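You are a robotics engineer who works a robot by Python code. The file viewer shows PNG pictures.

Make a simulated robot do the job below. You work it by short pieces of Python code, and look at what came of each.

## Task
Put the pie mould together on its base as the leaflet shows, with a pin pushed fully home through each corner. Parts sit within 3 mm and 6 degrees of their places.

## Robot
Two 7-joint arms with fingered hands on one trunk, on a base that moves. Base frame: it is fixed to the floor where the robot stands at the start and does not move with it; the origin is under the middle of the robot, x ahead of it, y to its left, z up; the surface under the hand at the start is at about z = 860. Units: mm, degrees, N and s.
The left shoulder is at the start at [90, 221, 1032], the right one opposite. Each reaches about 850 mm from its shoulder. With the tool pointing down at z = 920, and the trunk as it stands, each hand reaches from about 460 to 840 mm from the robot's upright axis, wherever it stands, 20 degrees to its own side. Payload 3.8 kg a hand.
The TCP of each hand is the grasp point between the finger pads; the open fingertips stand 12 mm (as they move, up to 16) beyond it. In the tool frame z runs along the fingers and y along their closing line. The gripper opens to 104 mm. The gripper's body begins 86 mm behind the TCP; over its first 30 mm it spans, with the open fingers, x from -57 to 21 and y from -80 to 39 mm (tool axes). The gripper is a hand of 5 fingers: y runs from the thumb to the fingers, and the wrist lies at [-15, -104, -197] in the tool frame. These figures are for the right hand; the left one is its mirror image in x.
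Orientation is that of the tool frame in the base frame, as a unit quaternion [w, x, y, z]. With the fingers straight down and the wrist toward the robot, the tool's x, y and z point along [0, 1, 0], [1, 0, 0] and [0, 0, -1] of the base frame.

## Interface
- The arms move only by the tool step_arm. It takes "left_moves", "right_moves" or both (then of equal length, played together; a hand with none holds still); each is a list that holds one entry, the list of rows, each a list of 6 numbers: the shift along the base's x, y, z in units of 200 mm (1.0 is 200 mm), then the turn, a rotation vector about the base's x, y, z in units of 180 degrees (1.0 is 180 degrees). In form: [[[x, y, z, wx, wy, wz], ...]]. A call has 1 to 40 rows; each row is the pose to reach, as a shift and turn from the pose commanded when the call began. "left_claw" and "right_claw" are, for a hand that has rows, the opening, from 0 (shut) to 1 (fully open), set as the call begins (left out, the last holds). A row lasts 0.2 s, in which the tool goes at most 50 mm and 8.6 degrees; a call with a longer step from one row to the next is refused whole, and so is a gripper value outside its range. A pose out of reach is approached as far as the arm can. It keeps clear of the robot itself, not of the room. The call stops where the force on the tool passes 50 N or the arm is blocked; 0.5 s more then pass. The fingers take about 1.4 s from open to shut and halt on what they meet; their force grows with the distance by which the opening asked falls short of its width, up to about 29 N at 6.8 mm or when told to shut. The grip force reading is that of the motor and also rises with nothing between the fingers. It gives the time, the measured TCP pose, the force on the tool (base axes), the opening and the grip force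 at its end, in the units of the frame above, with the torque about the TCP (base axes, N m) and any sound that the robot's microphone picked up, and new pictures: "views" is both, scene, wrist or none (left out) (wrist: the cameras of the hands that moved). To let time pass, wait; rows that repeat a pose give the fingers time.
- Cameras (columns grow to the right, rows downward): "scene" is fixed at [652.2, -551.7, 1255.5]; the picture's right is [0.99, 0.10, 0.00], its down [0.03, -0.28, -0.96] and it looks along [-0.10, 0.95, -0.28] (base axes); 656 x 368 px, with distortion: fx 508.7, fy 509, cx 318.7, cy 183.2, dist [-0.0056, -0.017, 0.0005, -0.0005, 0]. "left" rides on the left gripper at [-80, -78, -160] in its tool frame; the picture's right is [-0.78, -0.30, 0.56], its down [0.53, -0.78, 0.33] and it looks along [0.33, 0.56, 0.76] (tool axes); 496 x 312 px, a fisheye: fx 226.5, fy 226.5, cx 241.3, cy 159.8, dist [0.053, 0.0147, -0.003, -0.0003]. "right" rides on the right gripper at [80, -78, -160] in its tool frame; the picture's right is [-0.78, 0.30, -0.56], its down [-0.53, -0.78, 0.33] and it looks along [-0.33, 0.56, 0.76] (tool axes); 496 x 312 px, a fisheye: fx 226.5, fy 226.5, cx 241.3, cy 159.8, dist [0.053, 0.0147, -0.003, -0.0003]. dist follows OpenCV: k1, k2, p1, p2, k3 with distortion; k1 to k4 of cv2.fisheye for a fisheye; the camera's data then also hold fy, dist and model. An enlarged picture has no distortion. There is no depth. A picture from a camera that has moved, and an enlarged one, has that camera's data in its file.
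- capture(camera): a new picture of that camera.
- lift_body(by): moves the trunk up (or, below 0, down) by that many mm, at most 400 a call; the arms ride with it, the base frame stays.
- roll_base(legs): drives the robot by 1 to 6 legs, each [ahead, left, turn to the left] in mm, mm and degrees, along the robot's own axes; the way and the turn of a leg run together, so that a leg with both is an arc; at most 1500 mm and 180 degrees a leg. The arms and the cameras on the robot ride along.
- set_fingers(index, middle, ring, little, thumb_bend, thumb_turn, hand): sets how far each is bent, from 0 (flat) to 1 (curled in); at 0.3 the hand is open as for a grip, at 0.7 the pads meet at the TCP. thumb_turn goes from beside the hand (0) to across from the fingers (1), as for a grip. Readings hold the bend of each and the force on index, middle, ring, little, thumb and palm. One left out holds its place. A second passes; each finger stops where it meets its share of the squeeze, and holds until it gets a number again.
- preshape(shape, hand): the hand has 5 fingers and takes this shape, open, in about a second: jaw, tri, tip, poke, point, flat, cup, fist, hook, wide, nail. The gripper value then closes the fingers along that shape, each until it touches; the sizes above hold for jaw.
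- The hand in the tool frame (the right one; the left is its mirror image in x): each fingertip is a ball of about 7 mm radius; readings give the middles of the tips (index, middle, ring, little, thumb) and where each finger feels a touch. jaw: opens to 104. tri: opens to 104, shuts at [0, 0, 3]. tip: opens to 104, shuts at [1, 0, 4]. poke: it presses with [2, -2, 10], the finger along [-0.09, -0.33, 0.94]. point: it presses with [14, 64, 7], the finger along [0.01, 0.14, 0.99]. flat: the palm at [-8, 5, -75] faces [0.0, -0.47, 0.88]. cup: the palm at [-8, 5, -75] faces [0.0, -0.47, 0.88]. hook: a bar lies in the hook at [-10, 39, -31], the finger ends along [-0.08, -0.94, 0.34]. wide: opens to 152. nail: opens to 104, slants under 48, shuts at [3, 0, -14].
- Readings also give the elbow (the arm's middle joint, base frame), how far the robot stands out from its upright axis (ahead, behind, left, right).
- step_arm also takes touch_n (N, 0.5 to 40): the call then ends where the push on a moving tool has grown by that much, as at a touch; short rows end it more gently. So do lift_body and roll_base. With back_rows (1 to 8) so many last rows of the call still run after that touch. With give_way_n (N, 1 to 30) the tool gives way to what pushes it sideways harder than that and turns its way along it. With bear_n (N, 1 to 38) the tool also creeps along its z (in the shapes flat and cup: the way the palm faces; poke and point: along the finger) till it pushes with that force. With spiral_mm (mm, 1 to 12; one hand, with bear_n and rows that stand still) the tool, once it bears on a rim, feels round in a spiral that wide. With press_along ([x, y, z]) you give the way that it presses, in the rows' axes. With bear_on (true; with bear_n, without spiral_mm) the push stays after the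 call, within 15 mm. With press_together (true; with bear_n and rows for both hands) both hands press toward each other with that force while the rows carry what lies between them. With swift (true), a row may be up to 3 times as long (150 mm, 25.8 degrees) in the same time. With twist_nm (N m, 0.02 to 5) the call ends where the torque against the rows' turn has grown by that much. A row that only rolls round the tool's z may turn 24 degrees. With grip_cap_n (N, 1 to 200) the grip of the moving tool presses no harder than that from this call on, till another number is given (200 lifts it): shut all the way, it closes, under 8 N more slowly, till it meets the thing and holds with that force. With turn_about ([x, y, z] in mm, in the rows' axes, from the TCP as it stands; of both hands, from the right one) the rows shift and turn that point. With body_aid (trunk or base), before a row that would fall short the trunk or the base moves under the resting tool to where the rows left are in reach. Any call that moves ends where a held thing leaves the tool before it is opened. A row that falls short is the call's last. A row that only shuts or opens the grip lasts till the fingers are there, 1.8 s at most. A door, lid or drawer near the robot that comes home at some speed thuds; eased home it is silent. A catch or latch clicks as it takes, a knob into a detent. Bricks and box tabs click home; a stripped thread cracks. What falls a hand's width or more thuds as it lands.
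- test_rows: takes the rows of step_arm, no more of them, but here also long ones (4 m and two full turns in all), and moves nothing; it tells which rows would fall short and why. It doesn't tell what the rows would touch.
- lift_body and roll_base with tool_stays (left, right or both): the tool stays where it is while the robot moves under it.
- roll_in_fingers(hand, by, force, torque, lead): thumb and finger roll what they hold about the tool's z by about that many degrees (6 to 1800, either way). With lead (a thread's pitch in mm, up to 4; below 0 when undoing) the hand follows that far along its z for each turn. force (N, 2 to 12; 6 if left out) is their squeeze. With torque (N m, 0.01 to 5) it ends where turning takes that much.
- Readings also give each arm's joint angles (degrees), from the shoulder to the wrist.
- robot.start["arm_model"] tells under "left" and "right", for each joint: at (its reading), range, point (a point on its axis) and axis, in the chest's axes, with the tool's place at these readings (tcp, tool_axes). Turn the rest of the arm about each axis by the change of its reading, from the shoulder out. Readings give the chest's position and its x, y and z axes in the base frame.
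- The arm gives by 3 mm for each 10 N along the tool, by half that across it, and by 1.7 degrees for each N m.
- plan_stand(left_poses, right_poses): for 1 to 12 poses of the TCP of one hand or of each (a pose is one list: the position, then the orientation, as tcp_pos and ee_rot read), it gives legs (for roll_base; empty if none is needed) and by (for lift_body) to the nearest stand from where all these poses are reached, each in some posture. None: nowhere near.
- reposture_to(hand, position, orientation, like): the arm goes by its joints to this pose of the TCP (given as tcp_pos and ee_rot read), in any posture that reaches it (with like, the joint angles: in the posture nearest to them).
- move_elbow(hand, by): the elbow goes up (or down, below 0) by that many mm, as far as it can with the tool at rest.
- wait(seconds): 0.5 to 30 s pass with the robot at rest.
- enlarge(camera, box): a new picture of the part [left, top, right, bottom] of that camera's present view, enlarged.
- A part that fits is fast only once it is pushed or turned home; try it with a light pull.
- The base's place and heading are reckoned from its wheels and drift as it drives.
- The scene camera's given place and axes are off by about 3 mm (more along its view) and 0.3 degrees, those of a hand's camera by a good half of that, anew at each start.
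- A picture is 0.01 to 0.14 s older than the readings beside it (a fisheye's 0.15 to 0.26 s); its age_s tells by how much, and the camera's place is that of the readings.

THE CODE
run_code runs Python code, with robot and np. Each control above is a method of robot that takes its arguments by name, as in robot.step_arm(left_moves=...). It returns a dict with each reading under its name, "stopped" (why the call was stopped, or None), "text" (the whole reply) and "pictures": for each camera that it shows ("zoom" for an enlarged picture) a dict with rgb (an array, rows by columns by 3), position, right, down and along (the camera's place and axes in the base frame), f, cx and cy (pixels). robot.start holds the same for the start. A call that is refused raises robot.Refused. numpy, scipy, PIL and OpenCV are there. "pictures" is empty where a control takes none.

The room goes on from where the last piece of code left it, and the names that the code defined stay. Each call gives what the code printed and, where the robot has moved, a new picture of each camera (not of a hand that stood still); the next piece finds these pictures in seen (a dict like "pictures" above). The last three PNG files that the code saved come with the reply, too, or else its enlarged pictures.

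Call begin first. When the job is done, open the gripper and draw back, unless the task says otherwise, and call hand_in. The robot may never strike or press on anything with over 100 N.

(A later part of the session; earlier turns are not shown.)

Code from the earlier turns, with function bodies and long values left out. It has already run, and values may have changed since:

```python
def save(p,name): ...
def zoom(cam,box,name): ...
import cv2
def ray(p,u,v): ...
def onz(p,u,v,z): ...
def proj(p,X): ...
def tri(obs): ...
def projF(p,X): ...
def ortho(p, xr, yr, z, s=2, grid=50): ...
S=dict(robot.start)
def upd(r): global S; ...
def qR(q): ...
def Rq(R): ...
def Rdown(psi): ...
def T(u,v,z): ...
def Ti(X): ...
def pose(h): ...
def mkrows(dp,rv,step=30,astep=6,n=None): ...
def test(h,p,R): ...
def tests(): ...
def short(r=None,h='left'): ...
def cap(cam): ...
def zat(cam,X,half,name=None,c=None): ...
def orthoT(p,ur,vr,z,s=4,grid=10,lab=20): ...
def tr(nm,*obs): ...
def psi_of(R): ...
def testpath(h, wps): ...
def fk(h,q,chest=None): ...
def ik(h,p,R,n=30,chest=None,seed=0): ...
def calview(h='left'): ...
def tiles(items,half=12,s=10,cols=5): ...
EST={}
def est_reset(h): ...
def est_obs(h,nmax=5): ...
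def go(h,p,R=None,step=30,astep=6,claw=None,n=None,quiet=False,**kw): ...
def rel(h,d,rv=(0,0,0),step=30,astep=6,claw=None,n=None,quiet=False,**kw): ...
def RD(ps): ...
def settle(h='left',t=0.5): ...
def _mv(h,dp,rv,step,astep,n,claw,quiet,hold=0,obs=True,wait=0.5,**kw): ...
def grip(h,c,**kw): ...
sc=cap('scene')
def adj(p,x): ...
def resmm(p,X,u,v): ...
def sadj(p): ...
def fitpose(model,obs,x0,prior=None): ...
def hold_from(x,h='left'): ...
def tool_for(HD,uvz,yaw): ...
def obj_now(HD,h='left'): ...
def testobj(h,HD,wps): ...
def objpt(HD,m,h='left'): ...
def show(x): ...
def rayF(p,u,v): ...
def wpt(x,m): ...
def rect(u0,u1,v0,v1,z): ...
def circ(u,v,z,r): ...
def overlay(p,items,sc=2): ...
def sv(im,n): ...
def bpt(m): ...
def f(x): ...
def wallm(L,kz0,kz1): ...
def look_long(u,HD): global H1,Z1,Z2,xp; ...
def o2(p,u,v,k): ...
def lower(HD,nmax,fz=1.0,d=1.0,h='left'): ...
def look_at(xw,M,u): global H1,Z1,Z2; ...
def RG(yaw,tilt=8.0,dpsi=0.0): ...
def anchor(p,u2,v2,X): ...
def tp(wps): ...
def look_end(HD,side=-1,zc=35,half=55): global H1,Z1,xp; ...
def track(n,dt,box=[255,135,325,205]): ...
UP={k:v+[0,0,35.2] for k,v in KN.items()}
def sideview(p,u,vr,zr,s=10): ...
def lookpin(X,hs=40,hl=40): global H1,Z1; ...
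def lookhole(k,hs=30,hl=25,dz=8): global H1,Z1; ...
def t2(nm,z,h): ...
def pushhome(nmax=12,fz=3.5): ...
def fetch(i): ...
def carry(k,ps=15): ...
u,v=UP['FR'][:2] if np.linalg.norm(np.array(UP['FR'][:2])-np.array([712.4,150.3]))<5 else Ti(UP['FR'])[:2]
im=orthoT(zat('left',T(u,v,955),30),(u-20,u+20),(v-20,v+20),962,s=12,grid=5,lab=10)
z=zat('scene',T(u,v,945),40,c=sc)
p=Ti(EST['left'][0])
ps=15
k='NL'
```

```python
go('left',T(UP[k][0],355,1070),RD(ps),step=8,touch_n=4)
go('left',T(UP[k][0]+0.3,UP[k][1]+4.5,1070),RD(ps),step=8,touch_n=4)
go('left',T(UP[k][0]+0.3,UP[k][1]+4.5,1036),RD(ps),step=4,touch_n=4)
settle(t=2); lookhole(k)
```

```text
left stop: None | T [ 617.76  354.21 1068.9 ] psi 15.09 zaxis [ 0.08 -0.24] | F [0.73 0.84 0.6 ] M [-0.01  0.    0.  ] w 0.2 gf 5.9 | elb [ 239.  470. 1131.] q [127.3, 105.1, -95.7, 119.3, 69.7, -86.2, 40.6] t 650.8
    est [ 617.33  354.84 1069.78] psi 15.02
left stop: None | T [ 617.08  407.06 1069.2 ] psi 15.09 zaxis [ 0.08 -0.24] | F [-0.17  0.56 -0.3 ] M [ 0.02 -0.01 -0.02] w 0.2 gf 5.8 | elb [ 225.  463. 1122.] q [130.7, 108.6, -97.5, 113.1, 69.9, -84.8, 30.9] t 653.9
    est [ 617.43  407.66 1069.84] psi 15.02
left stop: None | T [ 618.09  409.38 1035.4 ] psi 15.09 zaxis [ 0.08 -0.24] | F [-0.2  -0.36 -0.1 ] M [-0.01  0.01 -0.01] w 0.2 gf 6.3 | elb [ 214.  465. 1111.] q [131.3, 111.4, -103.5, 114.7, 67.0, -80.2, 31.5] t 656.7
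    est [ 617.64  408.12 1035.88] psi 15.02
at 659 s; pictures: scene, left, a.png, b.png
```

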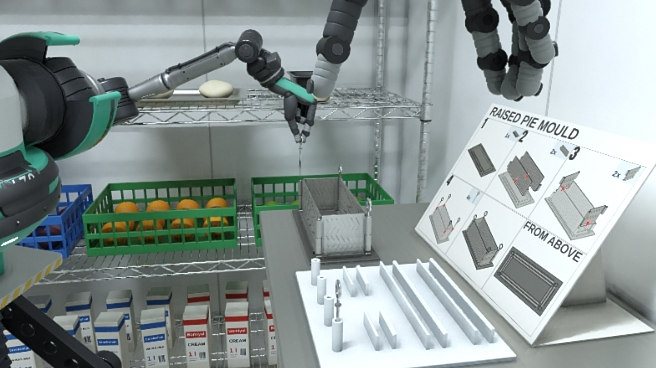

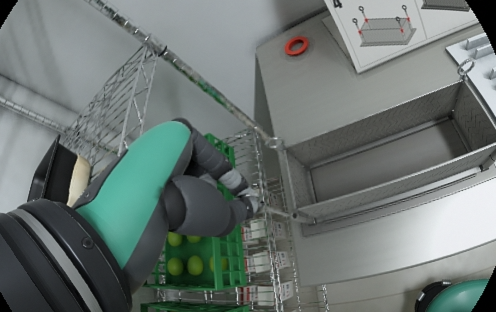

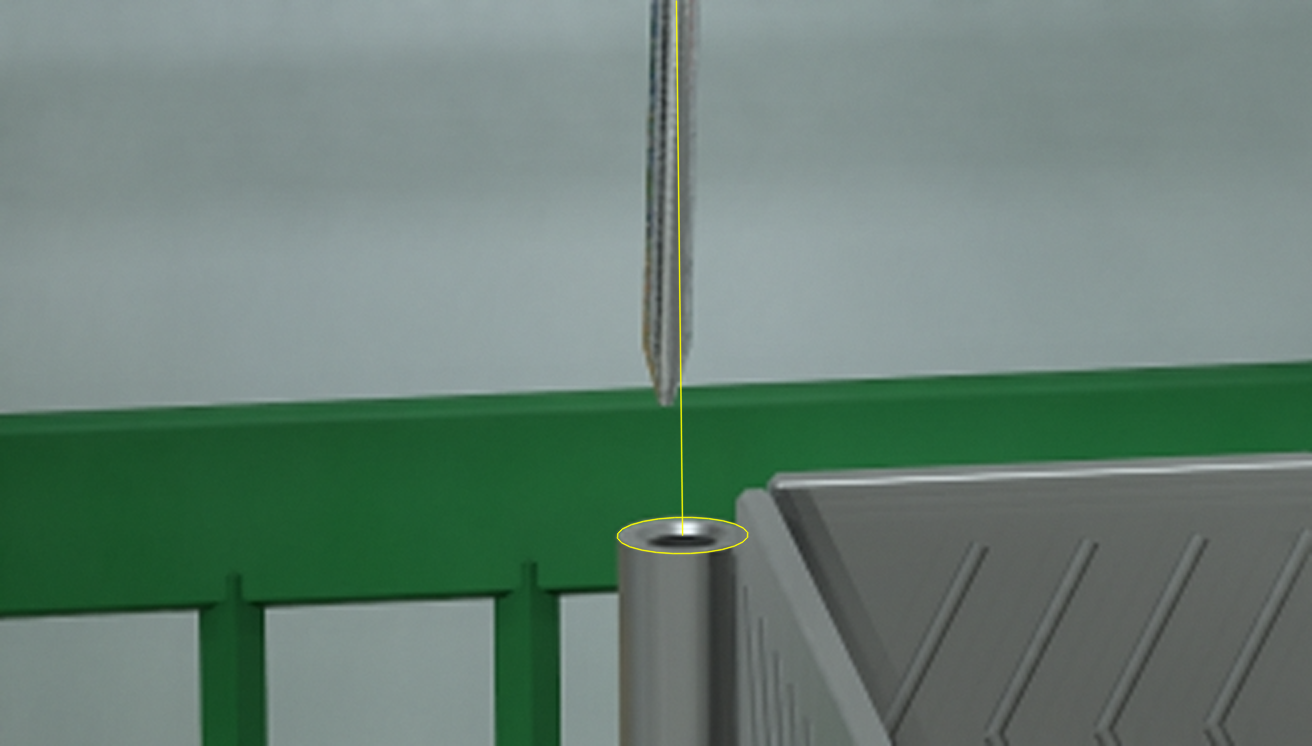

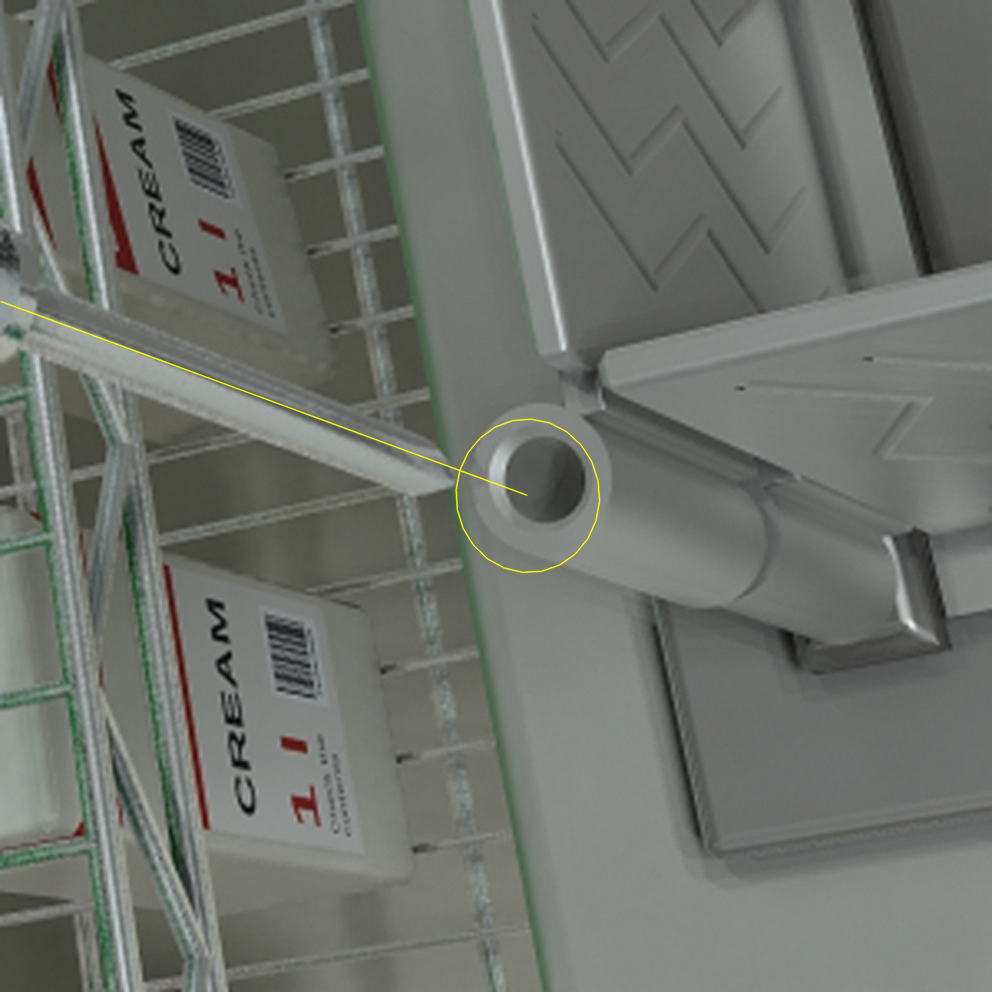

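```python
tp_=t2('tip',(665,404),(452,479)); ho=t2('hole',(682,535),(540,478)); d=ho-tp_
print(d)
rel('left',(d[0],d[1],d[2]+3),step=2); settle(t=1); lookhole('NL')
```

```text
tip [616.56 404.49 949.79] [0.49, 0.49]
hole [617.55 401.93 939.46] [0.52, 0.52]
[  0.99  -2.56 -10.33]
left stop: None | T [ 618.6   406.15 1028.9 ] psi 15.09 zaxis [ 0.08 -0.24] | F [-0.75  0.3   0.1 ] M [-0.02 -0.04  0.02] w 0.2 gf 6.3 | elb [ 211.  466. 1110.] q [130.7, 111.5, -104.3, 115.1, 66.4, -79.1, 32.2] t 660.3
    est [ 618.62  405.68 1028.62] psi 15.03
at 661 s; pictures: scene, left, a.png, b.png
```

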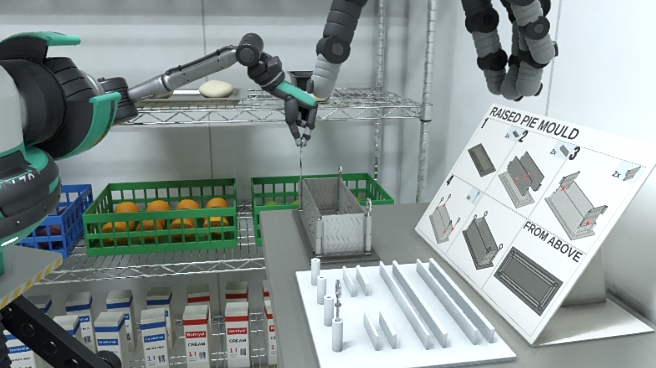

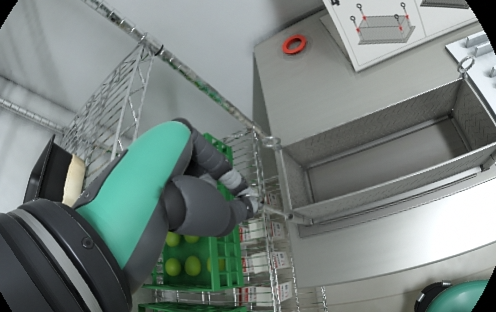

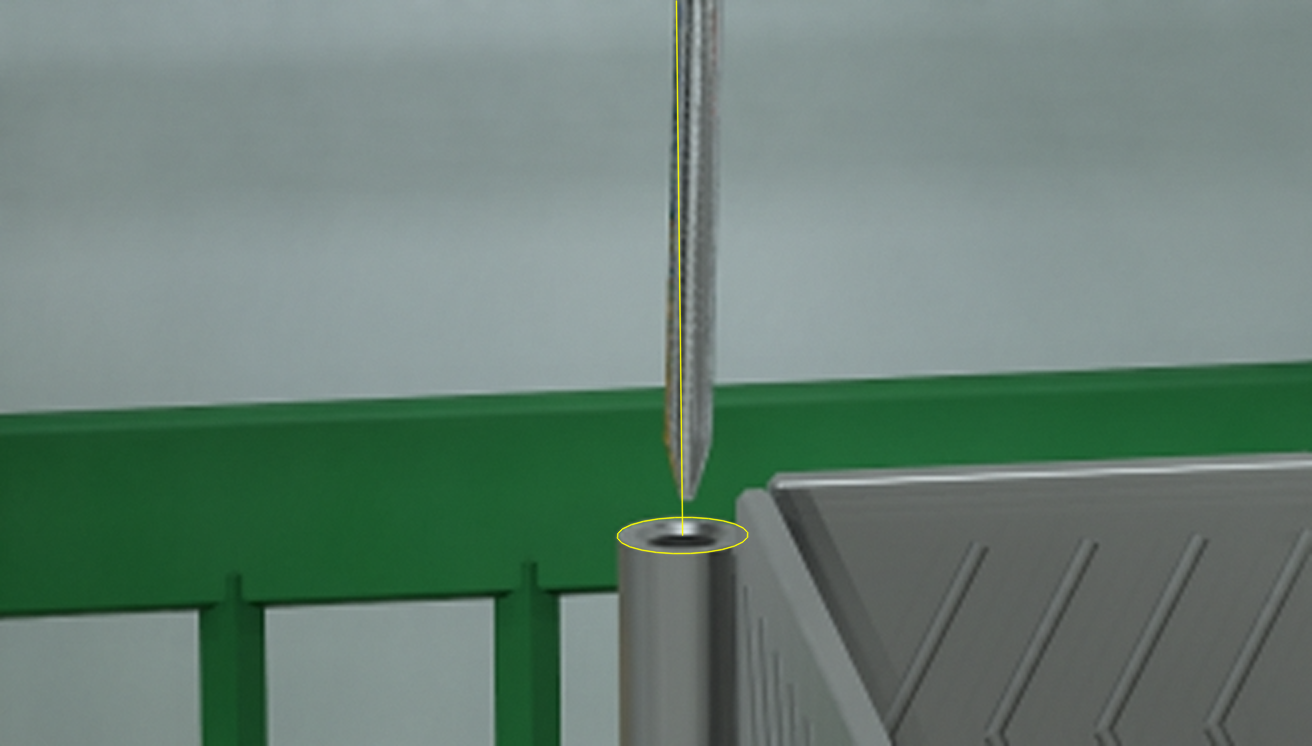

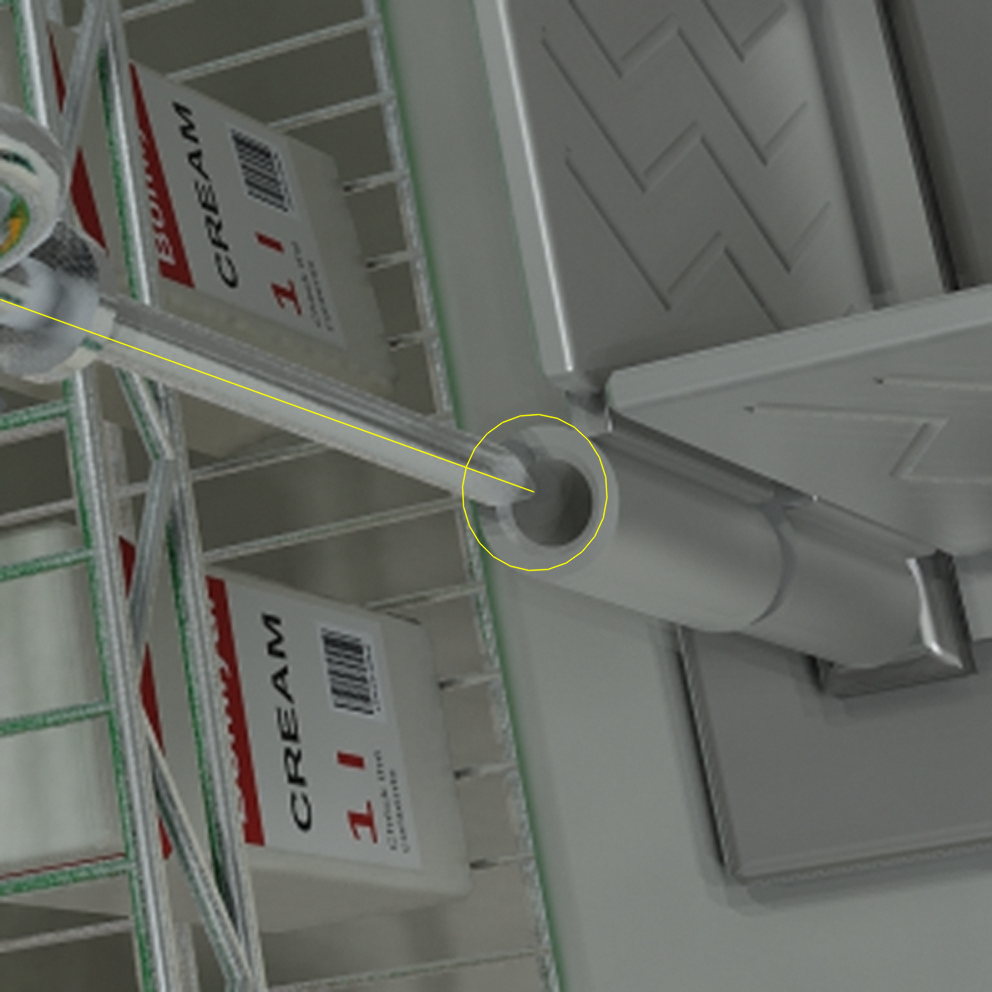

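```python
rel('left',(-0.4,0,0),n=1,quiet=True)
r=rel('left',(-0.3,0,-25),step=2.5,touch_n=2)
if not r['stopped']:
    r=rel('left',(-0.3,0,-25),step=2.5,touch_n=2)
lookhole('NL')
```

```text
left stop: None | T [ 617.28  405.46 1002.7 ] psi 15.09 zaxis [ 0.08 -0.24] | F [-0.02  0.32 -0.2 ] M [ 0.02 -0.04  0.  ] w 0.2 gf 6.1 | elb [ 204.  463. 1109.] q [128.5, 113.1, -106.4, 116.1, 64.8, -75.2, 33.2] t 665.1
    est [ 617.85  405.71 1003.5 ] psi 15.05
left stop: None | T [616.89 405.15 979.6 ] psi 15.09 zaxis [ 0.08 -0.24] | F [-0.29  0.08  0.1 ] M [ 0.01 -0.    0.02] w 0.2 gf 5.8 | elb [ 199.  465. 1105.] q [125.9, 114.2, -107.3, 116.8, 63.6, -71.8, 34.2] t 668.4
    est [617.42 405.6  978.72] psi 15.06
at 668 s; pictures: scene, left, a.png, b.png
```

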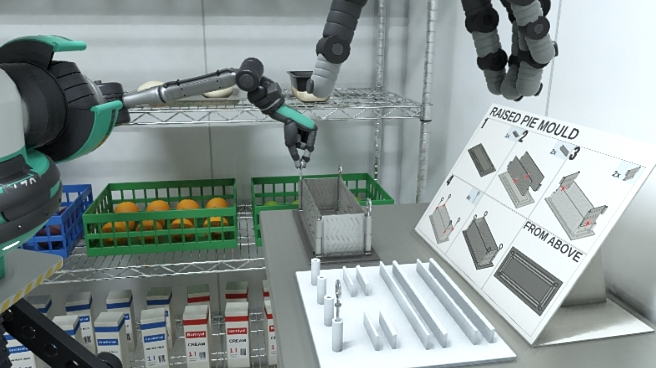

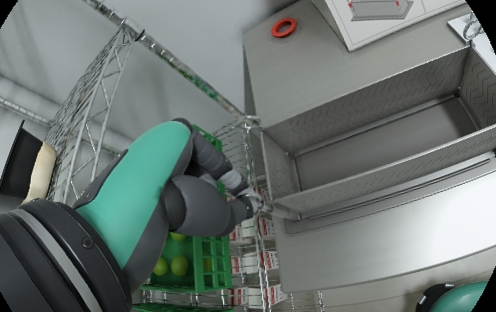

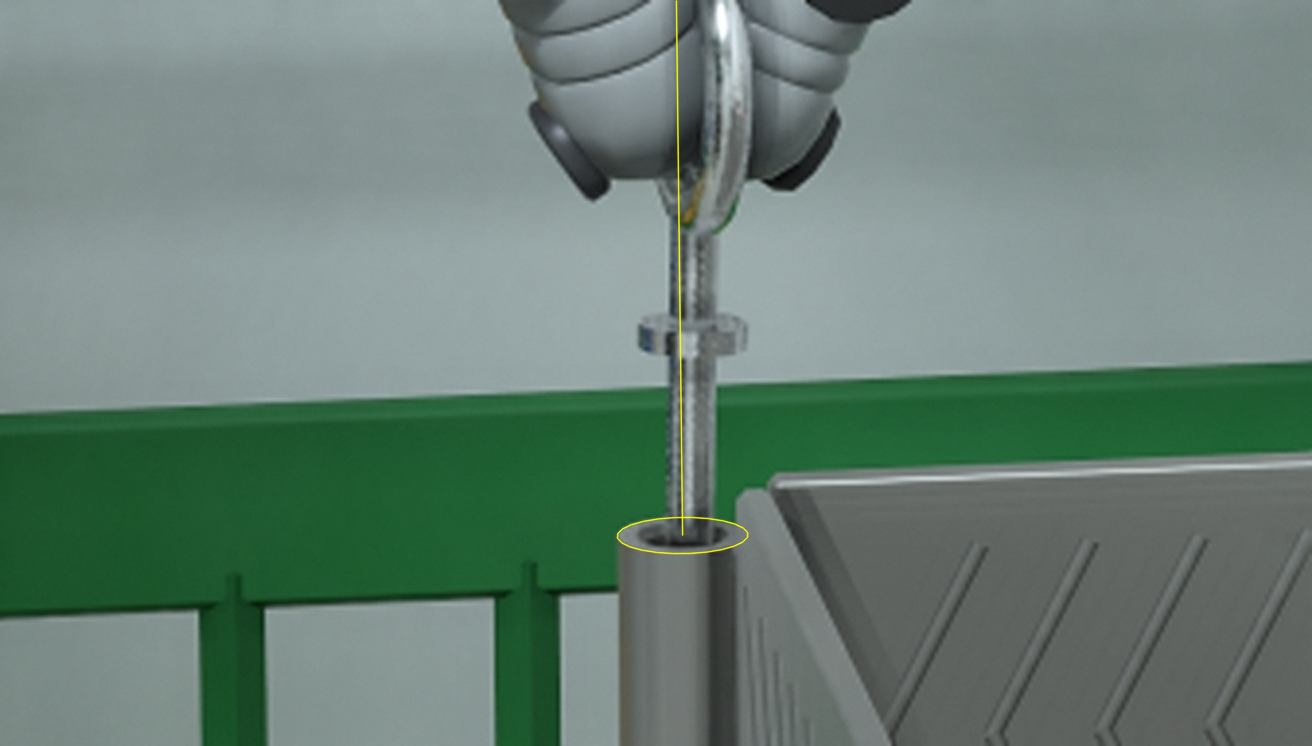

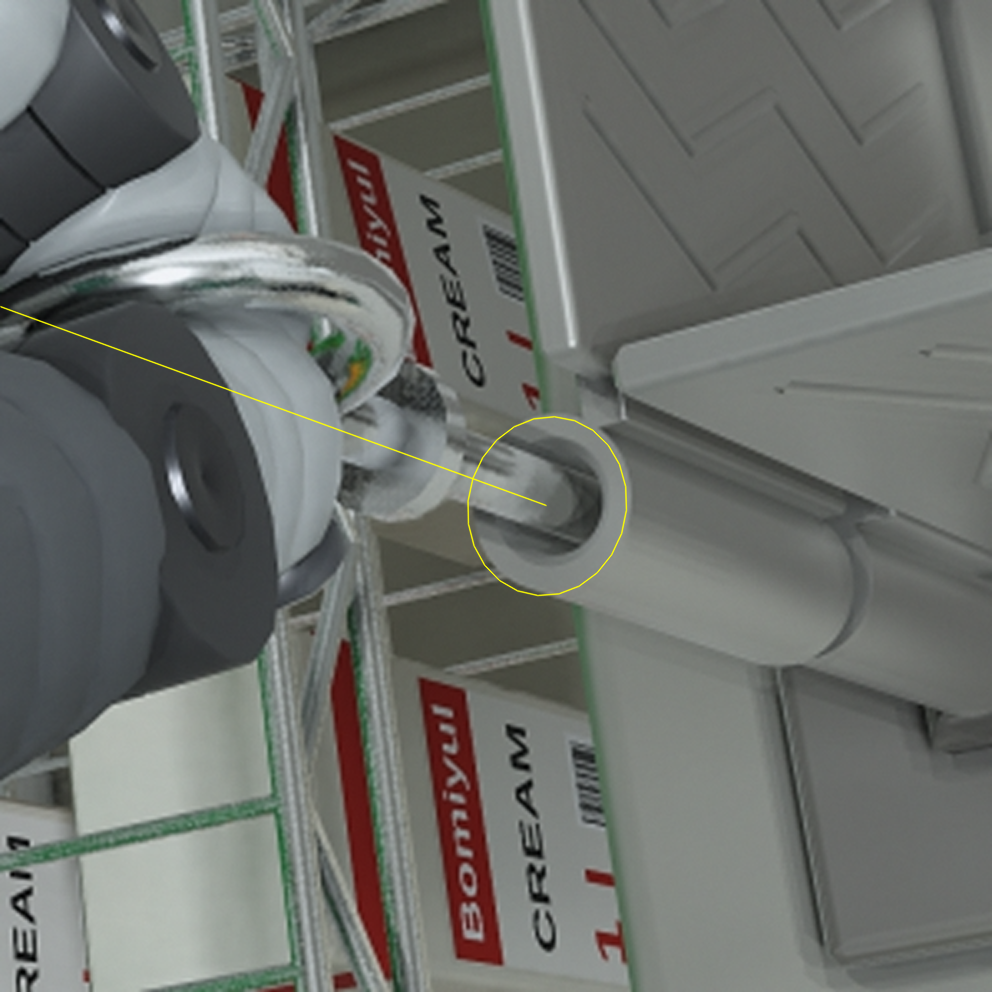

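```python
r=rel('left',(-0.6,0,-13),step=2,touch_n=2)
if not r['stopped']: pushhome(10)
lookhole('NL')
```

```text
left stop: None | T [616.36 405.08 965.8 ] psi 15.09 zaxis [ 0.08 -0.24] | F [-0.37 -1.04 -0.1 ] M [ 0.02 -0.01  0.  ] w 0.2 gf 6.3 | elb [ 195.  464. 1107.] q [124.8, 114.8, -108.5, 117.0, 62.7, -69.7, 34.8] t 670.6
    est [616.73 405.49 965.74] psi 15.06
0 [616.73 405.49 964.74] [ 0.36 -0.2  -0.5 ] [0.1, 0.0, 0.1, 0.0, 0.0, 0.1] None
1 [616.73 405.49 963.74] [ 0.67 -1.   -1.1 ] [0.0, 0.1, 0.0, 0.0, 0.1, 0.0] None
2 [616.73 405.49 962.74] [ 0.61  0.77 -0.3 ] [0.0, 0.0, 0.0, 0.0, 0.1, 0.0] None
3 [616.73 405.49 961.74] [-0.23 -0.87  1.8 ] [0.0, 0.0, 0.0, 0.0, 0.1, 0.0] None
4 [616.73 405.49 960.74] [0.44 0.51 1.5 ] [0.1, 0.0, 0.0, 0.1, 0.0, 0.0] None
5 [616.73 405.49 959.74] [0.08 0.29 2.4 ] [0.0, 0.0, 0.0, 0.0, 0.1, 0.0] None
6 [616.73 405.49 958.74] [-0.   -0.41  4.2 ] [6.2, 0.1, 0.0, 0.0, 0.1, 0.1] None
at 678 s; pictures: scene, left, a.png, b.png
```

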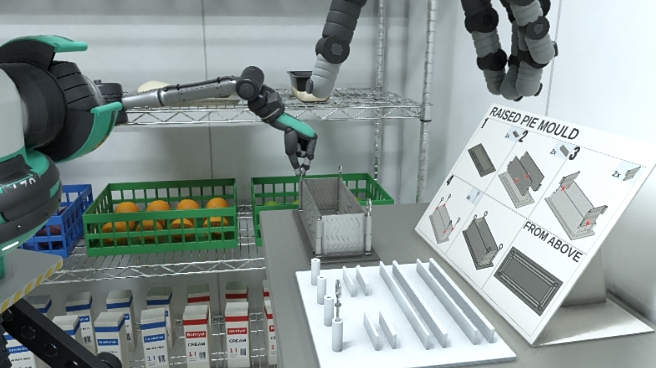

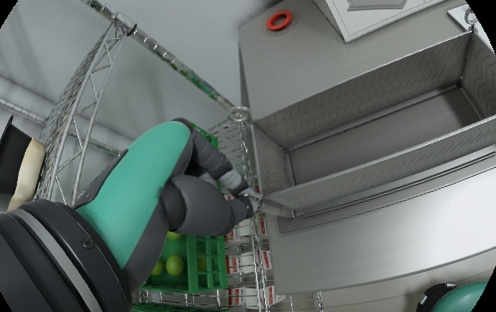

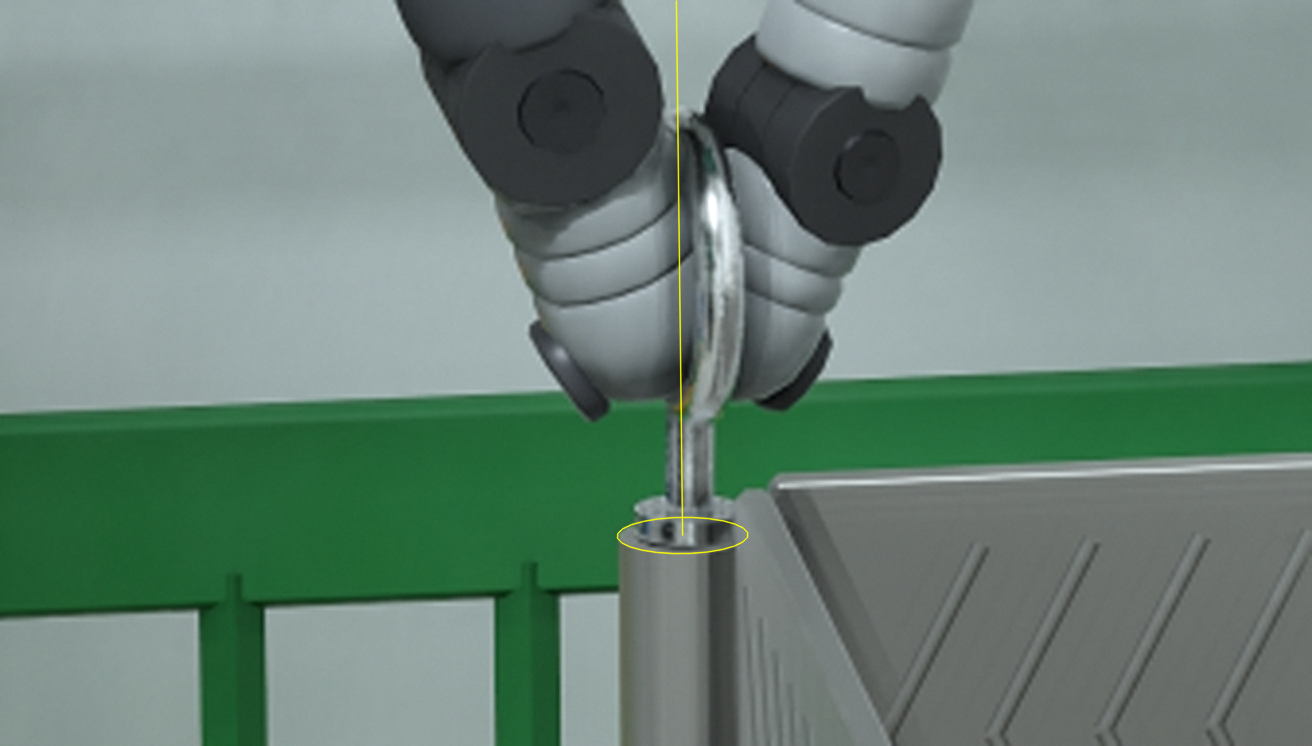

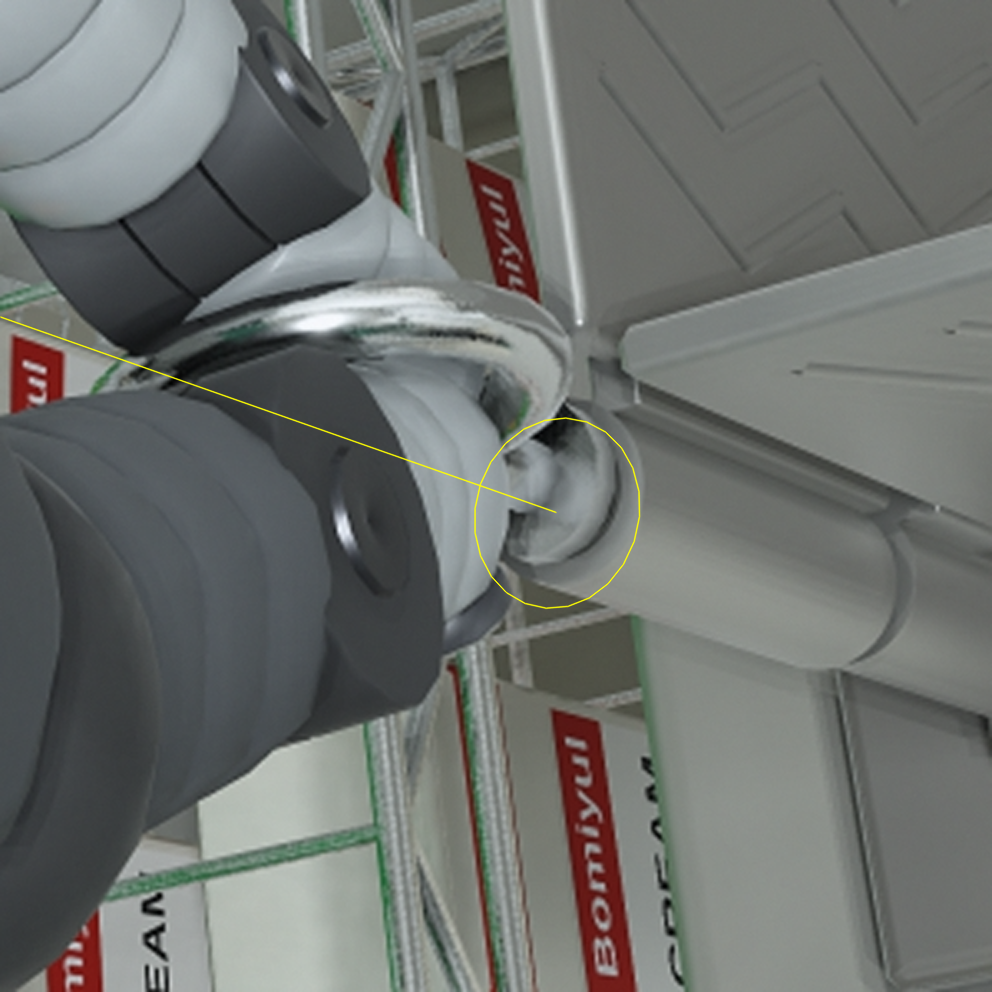

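```python
rel('left',(-0.3,0,4.5),n=2)
rel('left',(0,0,0),rv=(0,0,-7),n=4)
Zq=zat('scene',T(*(UP['NL']+[0,0,15])),30,None,sc); sv(Zq['rgb'],'c.png')
grip('left',0.08); grip('left',0.25)
rel('left',(0,0,40),step=6)
u,v=UP['NL'][:2]
go('left',T(u+55,v+45,1045),RD(0),step=12,touch_n=4)
settle(t=0.6)
im=orthoT(zat('left',T(u,v,955),30),(u-20,u+20),(v-20,v+20),962,s=12,grid=5,lab=10)
sv(im,'a.png')
z=zat('scene',T(u,v,950),30,c=sc); sv(z['rgb'],'b.png')
```

```text
left stop: None | T [617.06 405.   961.8 ] psi 15.09 zaxis [-0.24 -0.08] | F [-0.24  0.68 -1.1 ] M [-0.01  0.01  0.02] w 0.2 gf 5.5 | elb [ 196.  466. 1106.] q [124.1, 114.5, -108.6, 116.9, 62.6, -69.4, 35.0] t 679.1
    est [616.55 405.4  962.95] psi 15.07
left stop: None | T [616.63 406.14 963.1 ] psi 8.09 zaxis [-0.24  0.09] | F [ 0.65 -0.27  0.5 ] M [-0.03 -0.02  0.01] w 0.2 gf 5.9 | elb [ 197.  464. 1101.] q [126.7, 115.5, -110.2, 115.1, 66.6, -67.4, 25.0] t 680.9
    est [616.57 405.55 962.98] psi 8.07
left stop: None | T [616.63 406.14 963.2 ] psi 8.09 zaxis [-0.24  0.09] | F [ 0.06  1.02 -0.1 ] M [-0.01  0.    0.01] w 6.4 gf 0.1 | elb [ 197.  464. 1101.] q [126.7, 115.5, -110.2, 115.0, 66.6, -67.5, 25.0] t 682.8
    est [616.57 405.55 962.98] psi 8.07
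    tips [[-1.4, 11.5, 3.9], [8.8, -4.2, -48.7], [25.3, -7.1, -56.1], [35.8, -8.2, -62.1], [-0.3, -11.3, 2.7]] ff [0.0, 0.1, 0.0, 0.0, 0.0, 0.0]
left stop: None | T [616.63 406.14 963.1 ] psi 8.09 zaxis [-0.24  0.09] | F [ 0.29 -0.08 -0.7 ] M [-0.02 -0.01  0.01] w 22.2 gf 0.1 | elb [ 197.  464. 1101.] q [126.7, 115.5, -110.2, 115.0, 66.6, -67.5, 25.0] t 684.2
    est [616.57 405.55 962.98] psi 8.07
    tips [[0.7, 20.2, 4.6], [9.7, -3.5, -46.5], [25.3, -7.1, -56.1], [35.8, -8.2, -62.1], [0.4, -20.5, 2.7]] ff [0.1, 0.0, 0.1, 0.0, 0.1, 0.0]
left stop: None | T [ 616.31  404.89 1004.1 ] psi 8.09 zaxis [-0.4  0.1] | F [-0.6   0.47 -0.1 ] M [ 0.03 -0.01 -0.01] w 22.2 gf 0.0 | elb [ 202.  465. 1108.] q [127.1, 113.8, -104.3, 115.0, 69.8, -73.3, 24.4] t 686.6
    est [ 616.52  405.41 1003.2 ] psi 8.08
left stop: None | T [ 670.76  447.71 1046.3 ] psi -0.12 zaxis [-0.14  0.18] | F [-0.04  0.63  0.8 ] M [-0.01 -0.02  0.  ] w 22.2 gf 0.0 | elb [ 254.  463. 1139.] q [130.0, 101.9, -103.3, 93.3, 80.8, -72.4, 5.5] t 690.8
    est [ 671.93  448.19 1045.26] psi -0.02
at 691 s; pictures: scene, left, c.png, a.png, b.png
```

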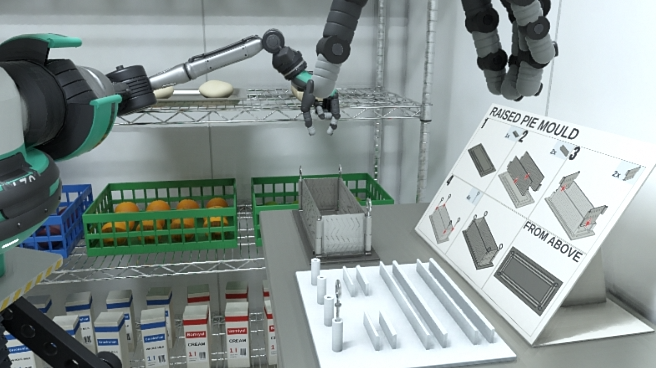

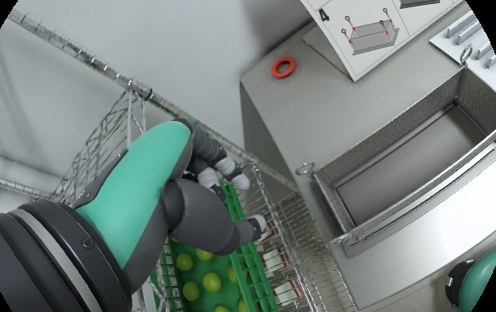

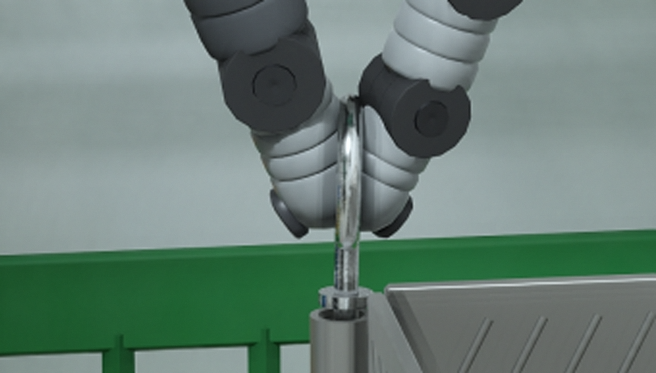

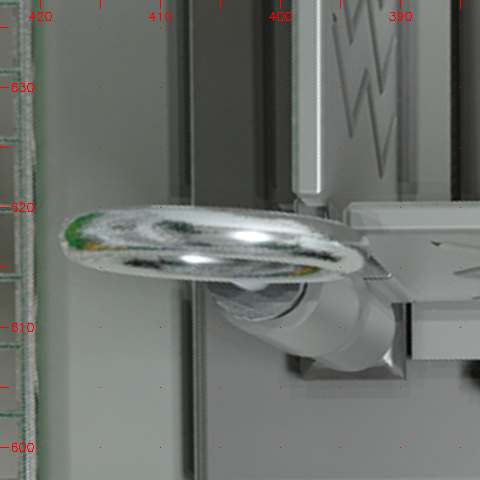

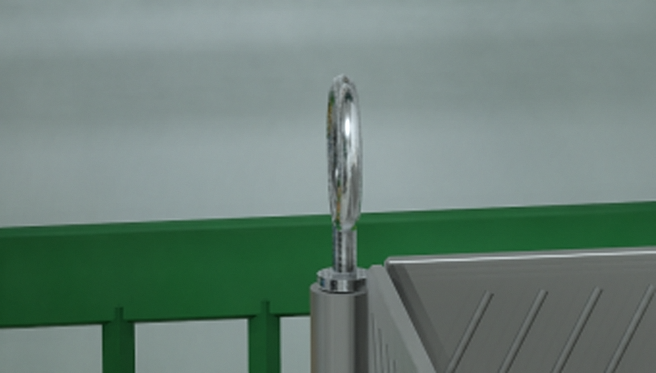

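```python
print(Ti(np.array(seen['left']['position'])))
z=zat('scene',T(u,v,960),16,c=sc); print(z['rgb'].shape, z['f'])
a=cv2.resize(z['rgb'],None,fx=2,fy=2,interpolation=cv2.INTER_CUBIC); sv(a,'b.png')
# camera right above the ring
cp=Ti(np.array(seen['left']['position'])); dd=np.array([u,v])-cp[:2]; print(dd)
go('left',T(u+55+dd[0],v+45,1045),RD(0),step=12,touch_n=4); settle(t=0.6)
H=zat('left',T(u,v,960),22); print(Ti(np.array(H['position'])))
sv(orthoT(H,(u-18,u+18),(v-18,v+18),962,s=22,grid=5,lab=10),'a.png')
```

```text
[ 592.83  369.23 1204.7 ]
(373, 656, 3) 7808.5
[24.39 34.08]
left stop: None | T [ 697.27  447.57 1044.3 ] psi -0.12 zaxis [-0.07  0.09] | F [-0.27 -0.24 -0.1 ] M [-0.01  0.01  0.05] w 22.2 gf 0.0 | elb [ 275.  462. 1149.] q [128.6, 96.8, -104.3, 87.6, 82.4, -69.8, 4.9] t 693.3
    est [ 696.75  448.16 1044.86] psi -0.02
[ 620.13  367.33 1204.3 ]
at 694 s; pictures: scene, left, b.png, a.png
```

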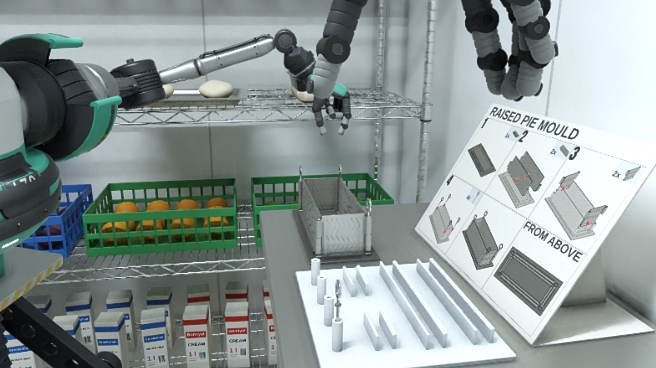

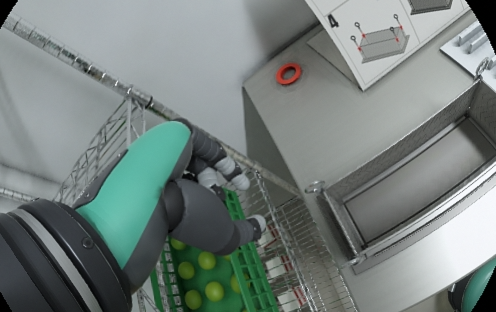

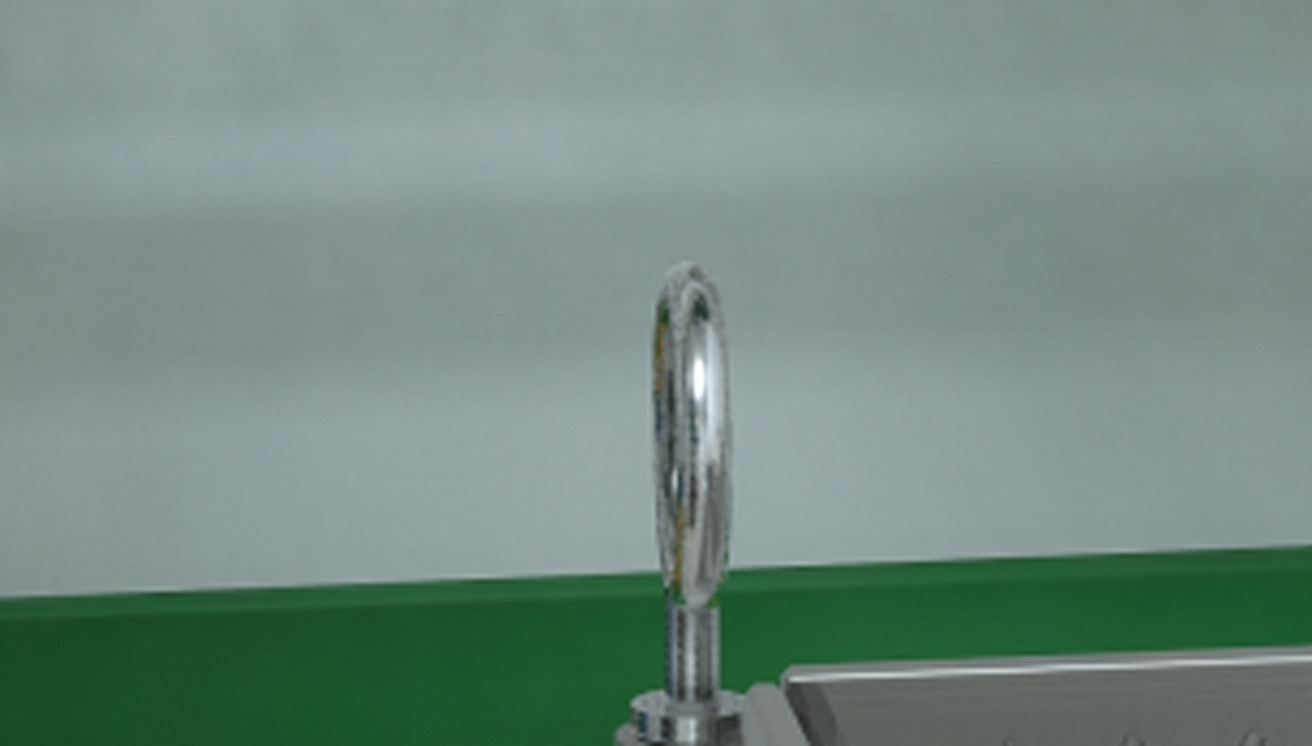

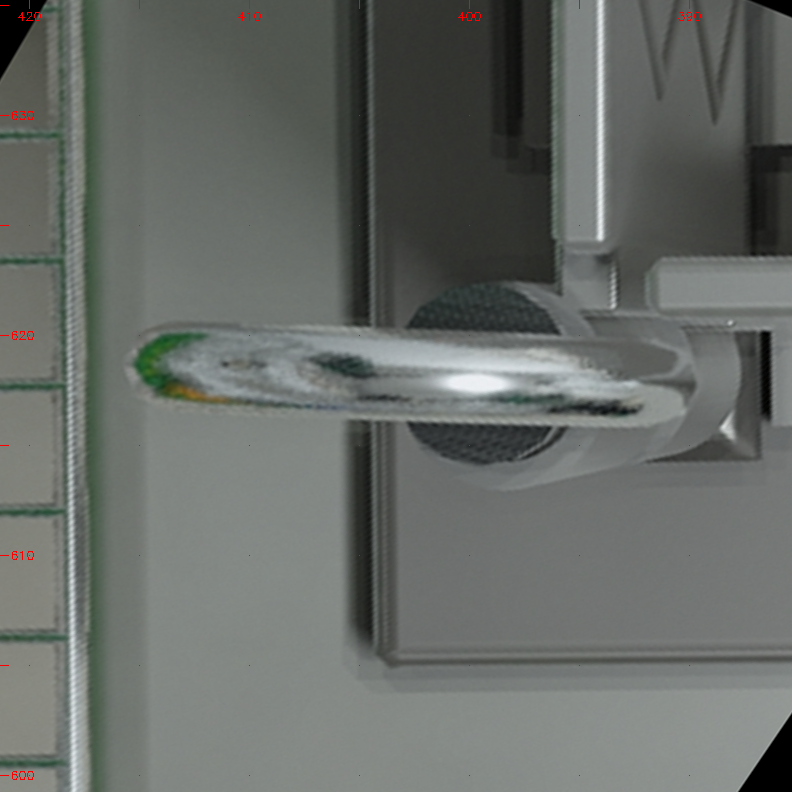

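```python
go('left',T(680,300,1070),RD(0),step=20)
go('left',T(640,0,1065),RD(0),step=25)
fetch(4)
```

```text
left stop: None | T [ 679.61  299.79 1071.9 ] psi 0.04 zaxis [-0.14  0.18] | F [0.34 0.12 0.  ] M [-0.05  0.01  0.02] w 22.2 gf 0.0 | elb [ 296.  454. 1167.] q [124.8, 92.1, -98.9, 108.7, 76.1, -76.1, 31.0] t 696.5
    est [ 679.92  299.96 1070.38] psi 0.01
left stop: None | T [ 639.68    0.04 1064.2 ] psi -0.12 zaxis [-0.14  0.18] | F [ 0.26 -1.    0.2 ] M [-0.   -0.01  0.01] w 22.2 gf 0.1 | elb [ 442.  329. 1235.] q [121.3, 51.0, -98.4, 115.6, 71.6, -85.3, 78.8] t 700.0
    est [ 639.94    0.01 1064.84] psi -0.02
left stop: None | T [ 601.9  -134.07  954.7 ] psi 2.75 zaxis [0.09 0.07] | F [ 0.02 -0.73 -0.6 ] M [ 0.06 -0.01  0.01] w 22.2 gf 0.1 | elb [ 492.  198. 1216.] q [109.1, 24.2, -104.3, 106.1, 61.3, -84.8, 102.6] t 708.0
    est [ 602.01 -133.79  955.74] psi 2.95
left stop: None | T [ 601.9  -134.07  954.8 ] psi 2.75 zaxis [0.09 0.07] | F [ 0.22 -0.37  0.1 ] M [-0.02 -0.03 -0.02] w 9.9 gf 0.0 | elb [ 492.  198. 1216.] q [109.1, 24.3, -104.3, 106.1, 61.3, -84.8, 102.6] t 709.5
    est [ 602.01 -133.79  955.74] psi 2.95
    tips [[-1.0, 12.1, 3.3], [9.0, -2.6, -47.7], [25.1, -7.2, -54.8], [37.2, -8.2, -61.3], [-0.2, -13.1, 2.5]] ff [0.1, 0.0, 0.1, 0.0, 0.1, 0.0]
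left stop: None | T [ 601.93 -133.98  954.7 ] psi 2.75 zaxis [0.09 0.07] | F [ 0.38 -0.92  0.2 ] M [0.03 0.01 0.01] w 0.1 gf 6.0 | elb [ 492.  198. 1216.] q [109.1, 24.2, -104.3, 106.1, 61.3, -84.8, 102.6] t 710.9
    est [ 602.01 -133.79  955.74] psi 2.95
    tips [[-1.8, 2.9, 3.8], [9.1, -2.7, -54.0], [23.9, -6.3, -62.5], [36.1, -8.5, -66.9], [0.3, -5.6, 3.0]] ff [0.1, 0.0, 0.0, 0.1, 0.0, 0.0]
left stop: None | T [ 601.99 -135.34  977.7 ] psi 2.91 zaxis [0.09 0.07] | F [-0.51  0.03 -0.9 ] M [ 0.04  0.02 -0.02] w 0.1 gf 6.3 | elb [ 490.  199. 1225.] q [110.6, 24.6, -102.3, 106.1, 63.3, -86.4, 101.0] t 713.0
    est [ 602.01 -134.1   977.73] psi 2.94
at 713 s; pictures: scene, left, a.png, b.png
```

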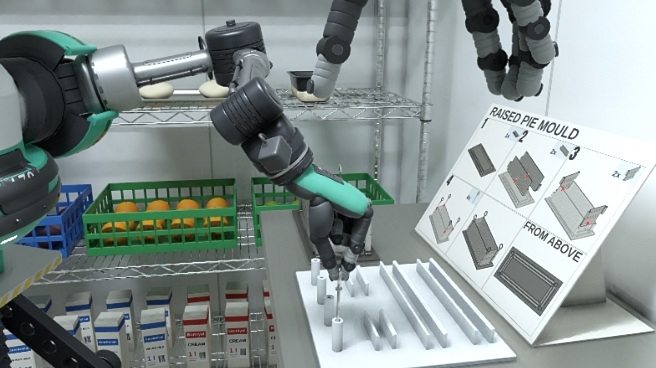

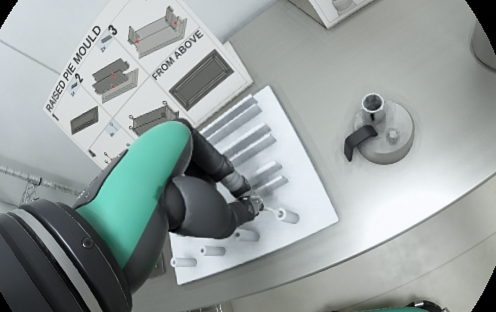

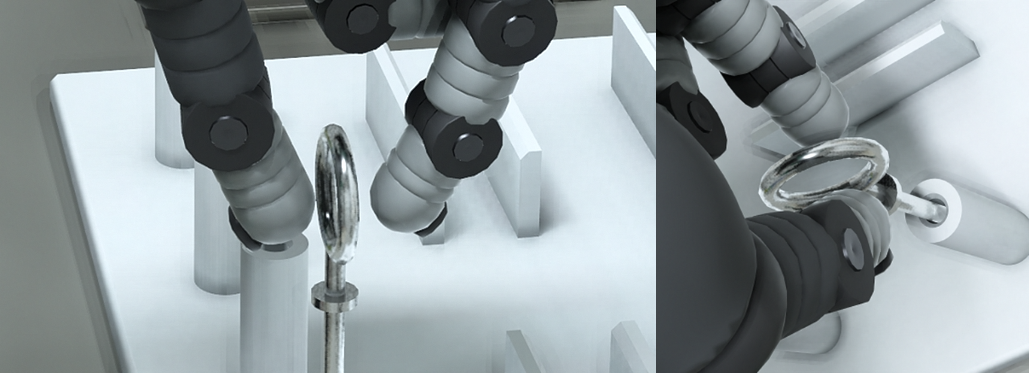

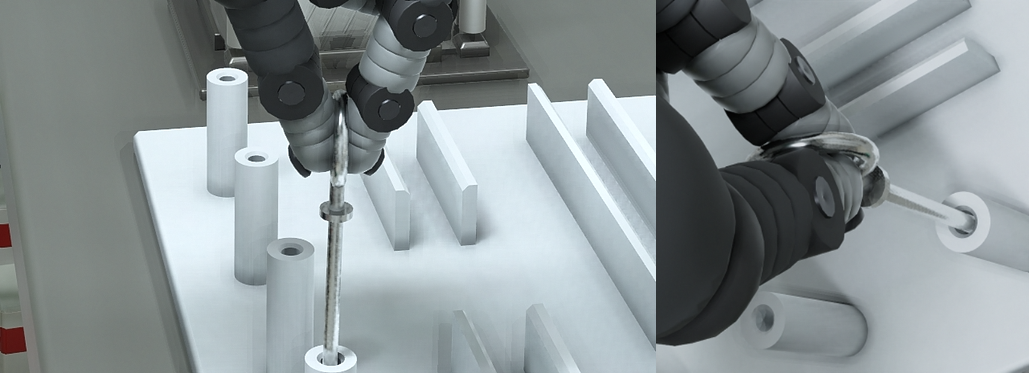

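```python
p=Ti(EST['left'][0]); ps=12;k='NR'
go('left',T(p[0],p[1],1015),step=5,quiet=True)
go('left',T(p[0],p[1],1060),RD(8),step=8,astep=2)
go('left',T(UP[k][0],80,1060),RD(ps),step=10)
go('left',T(UP[k][0]+0.3,UP[k][1]+4.5,1055),RD(ps),step=8)
go('left',T(UP[k][0]+0.3,UP[k][1]+4.5,1036),RD(ps),step=4,touch_n=4)
settle(t=2); lookhole(k)
```

```text
left stop: None | T [ 601.71 -133.61 1059.7 ] psi 8.25 zaxis [0.17 0.15] | F [ 0.17 -0.15  0.5 ] M [-0.02 -0.01  0.  ] w 0.1 gf 5.7 | elb [ 480.  199. 1263.] q [117.8, 23.1, -96.8, 102.2, 72.5, -94.2, 99.6] t 717.7
    est [ 601.95 -134.   1059.94] psi 8.05
left stop: None | T [ 619.34   81.11 1060.2 ] psi 11.90 zaxis [ 0.15 -0.33] | F [ 1.16 -0.3  -0.4 ] M [0.03 0.02 0.02] w 0.1 gf 5.7 | elb [ 404.  384. 1224.] q [123.0, 64.0, -100.4, 125.0, 69.7, -91.3, 85.1] t 723.0
    est [ 619.77   80.22 1060.04] psi 11.98
left stop: None | T [ 621.32  155.49 1054.5 ] psi 11.90 zaxis [ 0.15 -0.33] | F [-0.76 -1.35  0.  ] M [-0.02 -0.01  0.  ] w 0.1 gf 5.8 | elb [ 347.  430. 1194.] q [122.1, 78.8, -99.4, 128.3, 67.5, -88.9, 74.0] t 725.9
    est [ 620.41  154.16 1054.9 ] psi 11.98
left stop: None | T [ 620.75  154.08 1035.7 ] psi 11.90 zaxis [ 0.15 -0.33] | F [ 0.05  0.19 -0.4 ] M [-0.04  0.    0.03] w 0.1 gf 6.3 | elb [ 348.  430. 1192.] q [120.0, 79.3, -100.4, 129.4, 65.0, -87.2, 75.4] t 727.8
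    est [ 620.3   153.87 1035.94] psi 11.98
at 730 s; pictures: scene, left, a.png, b.png
```

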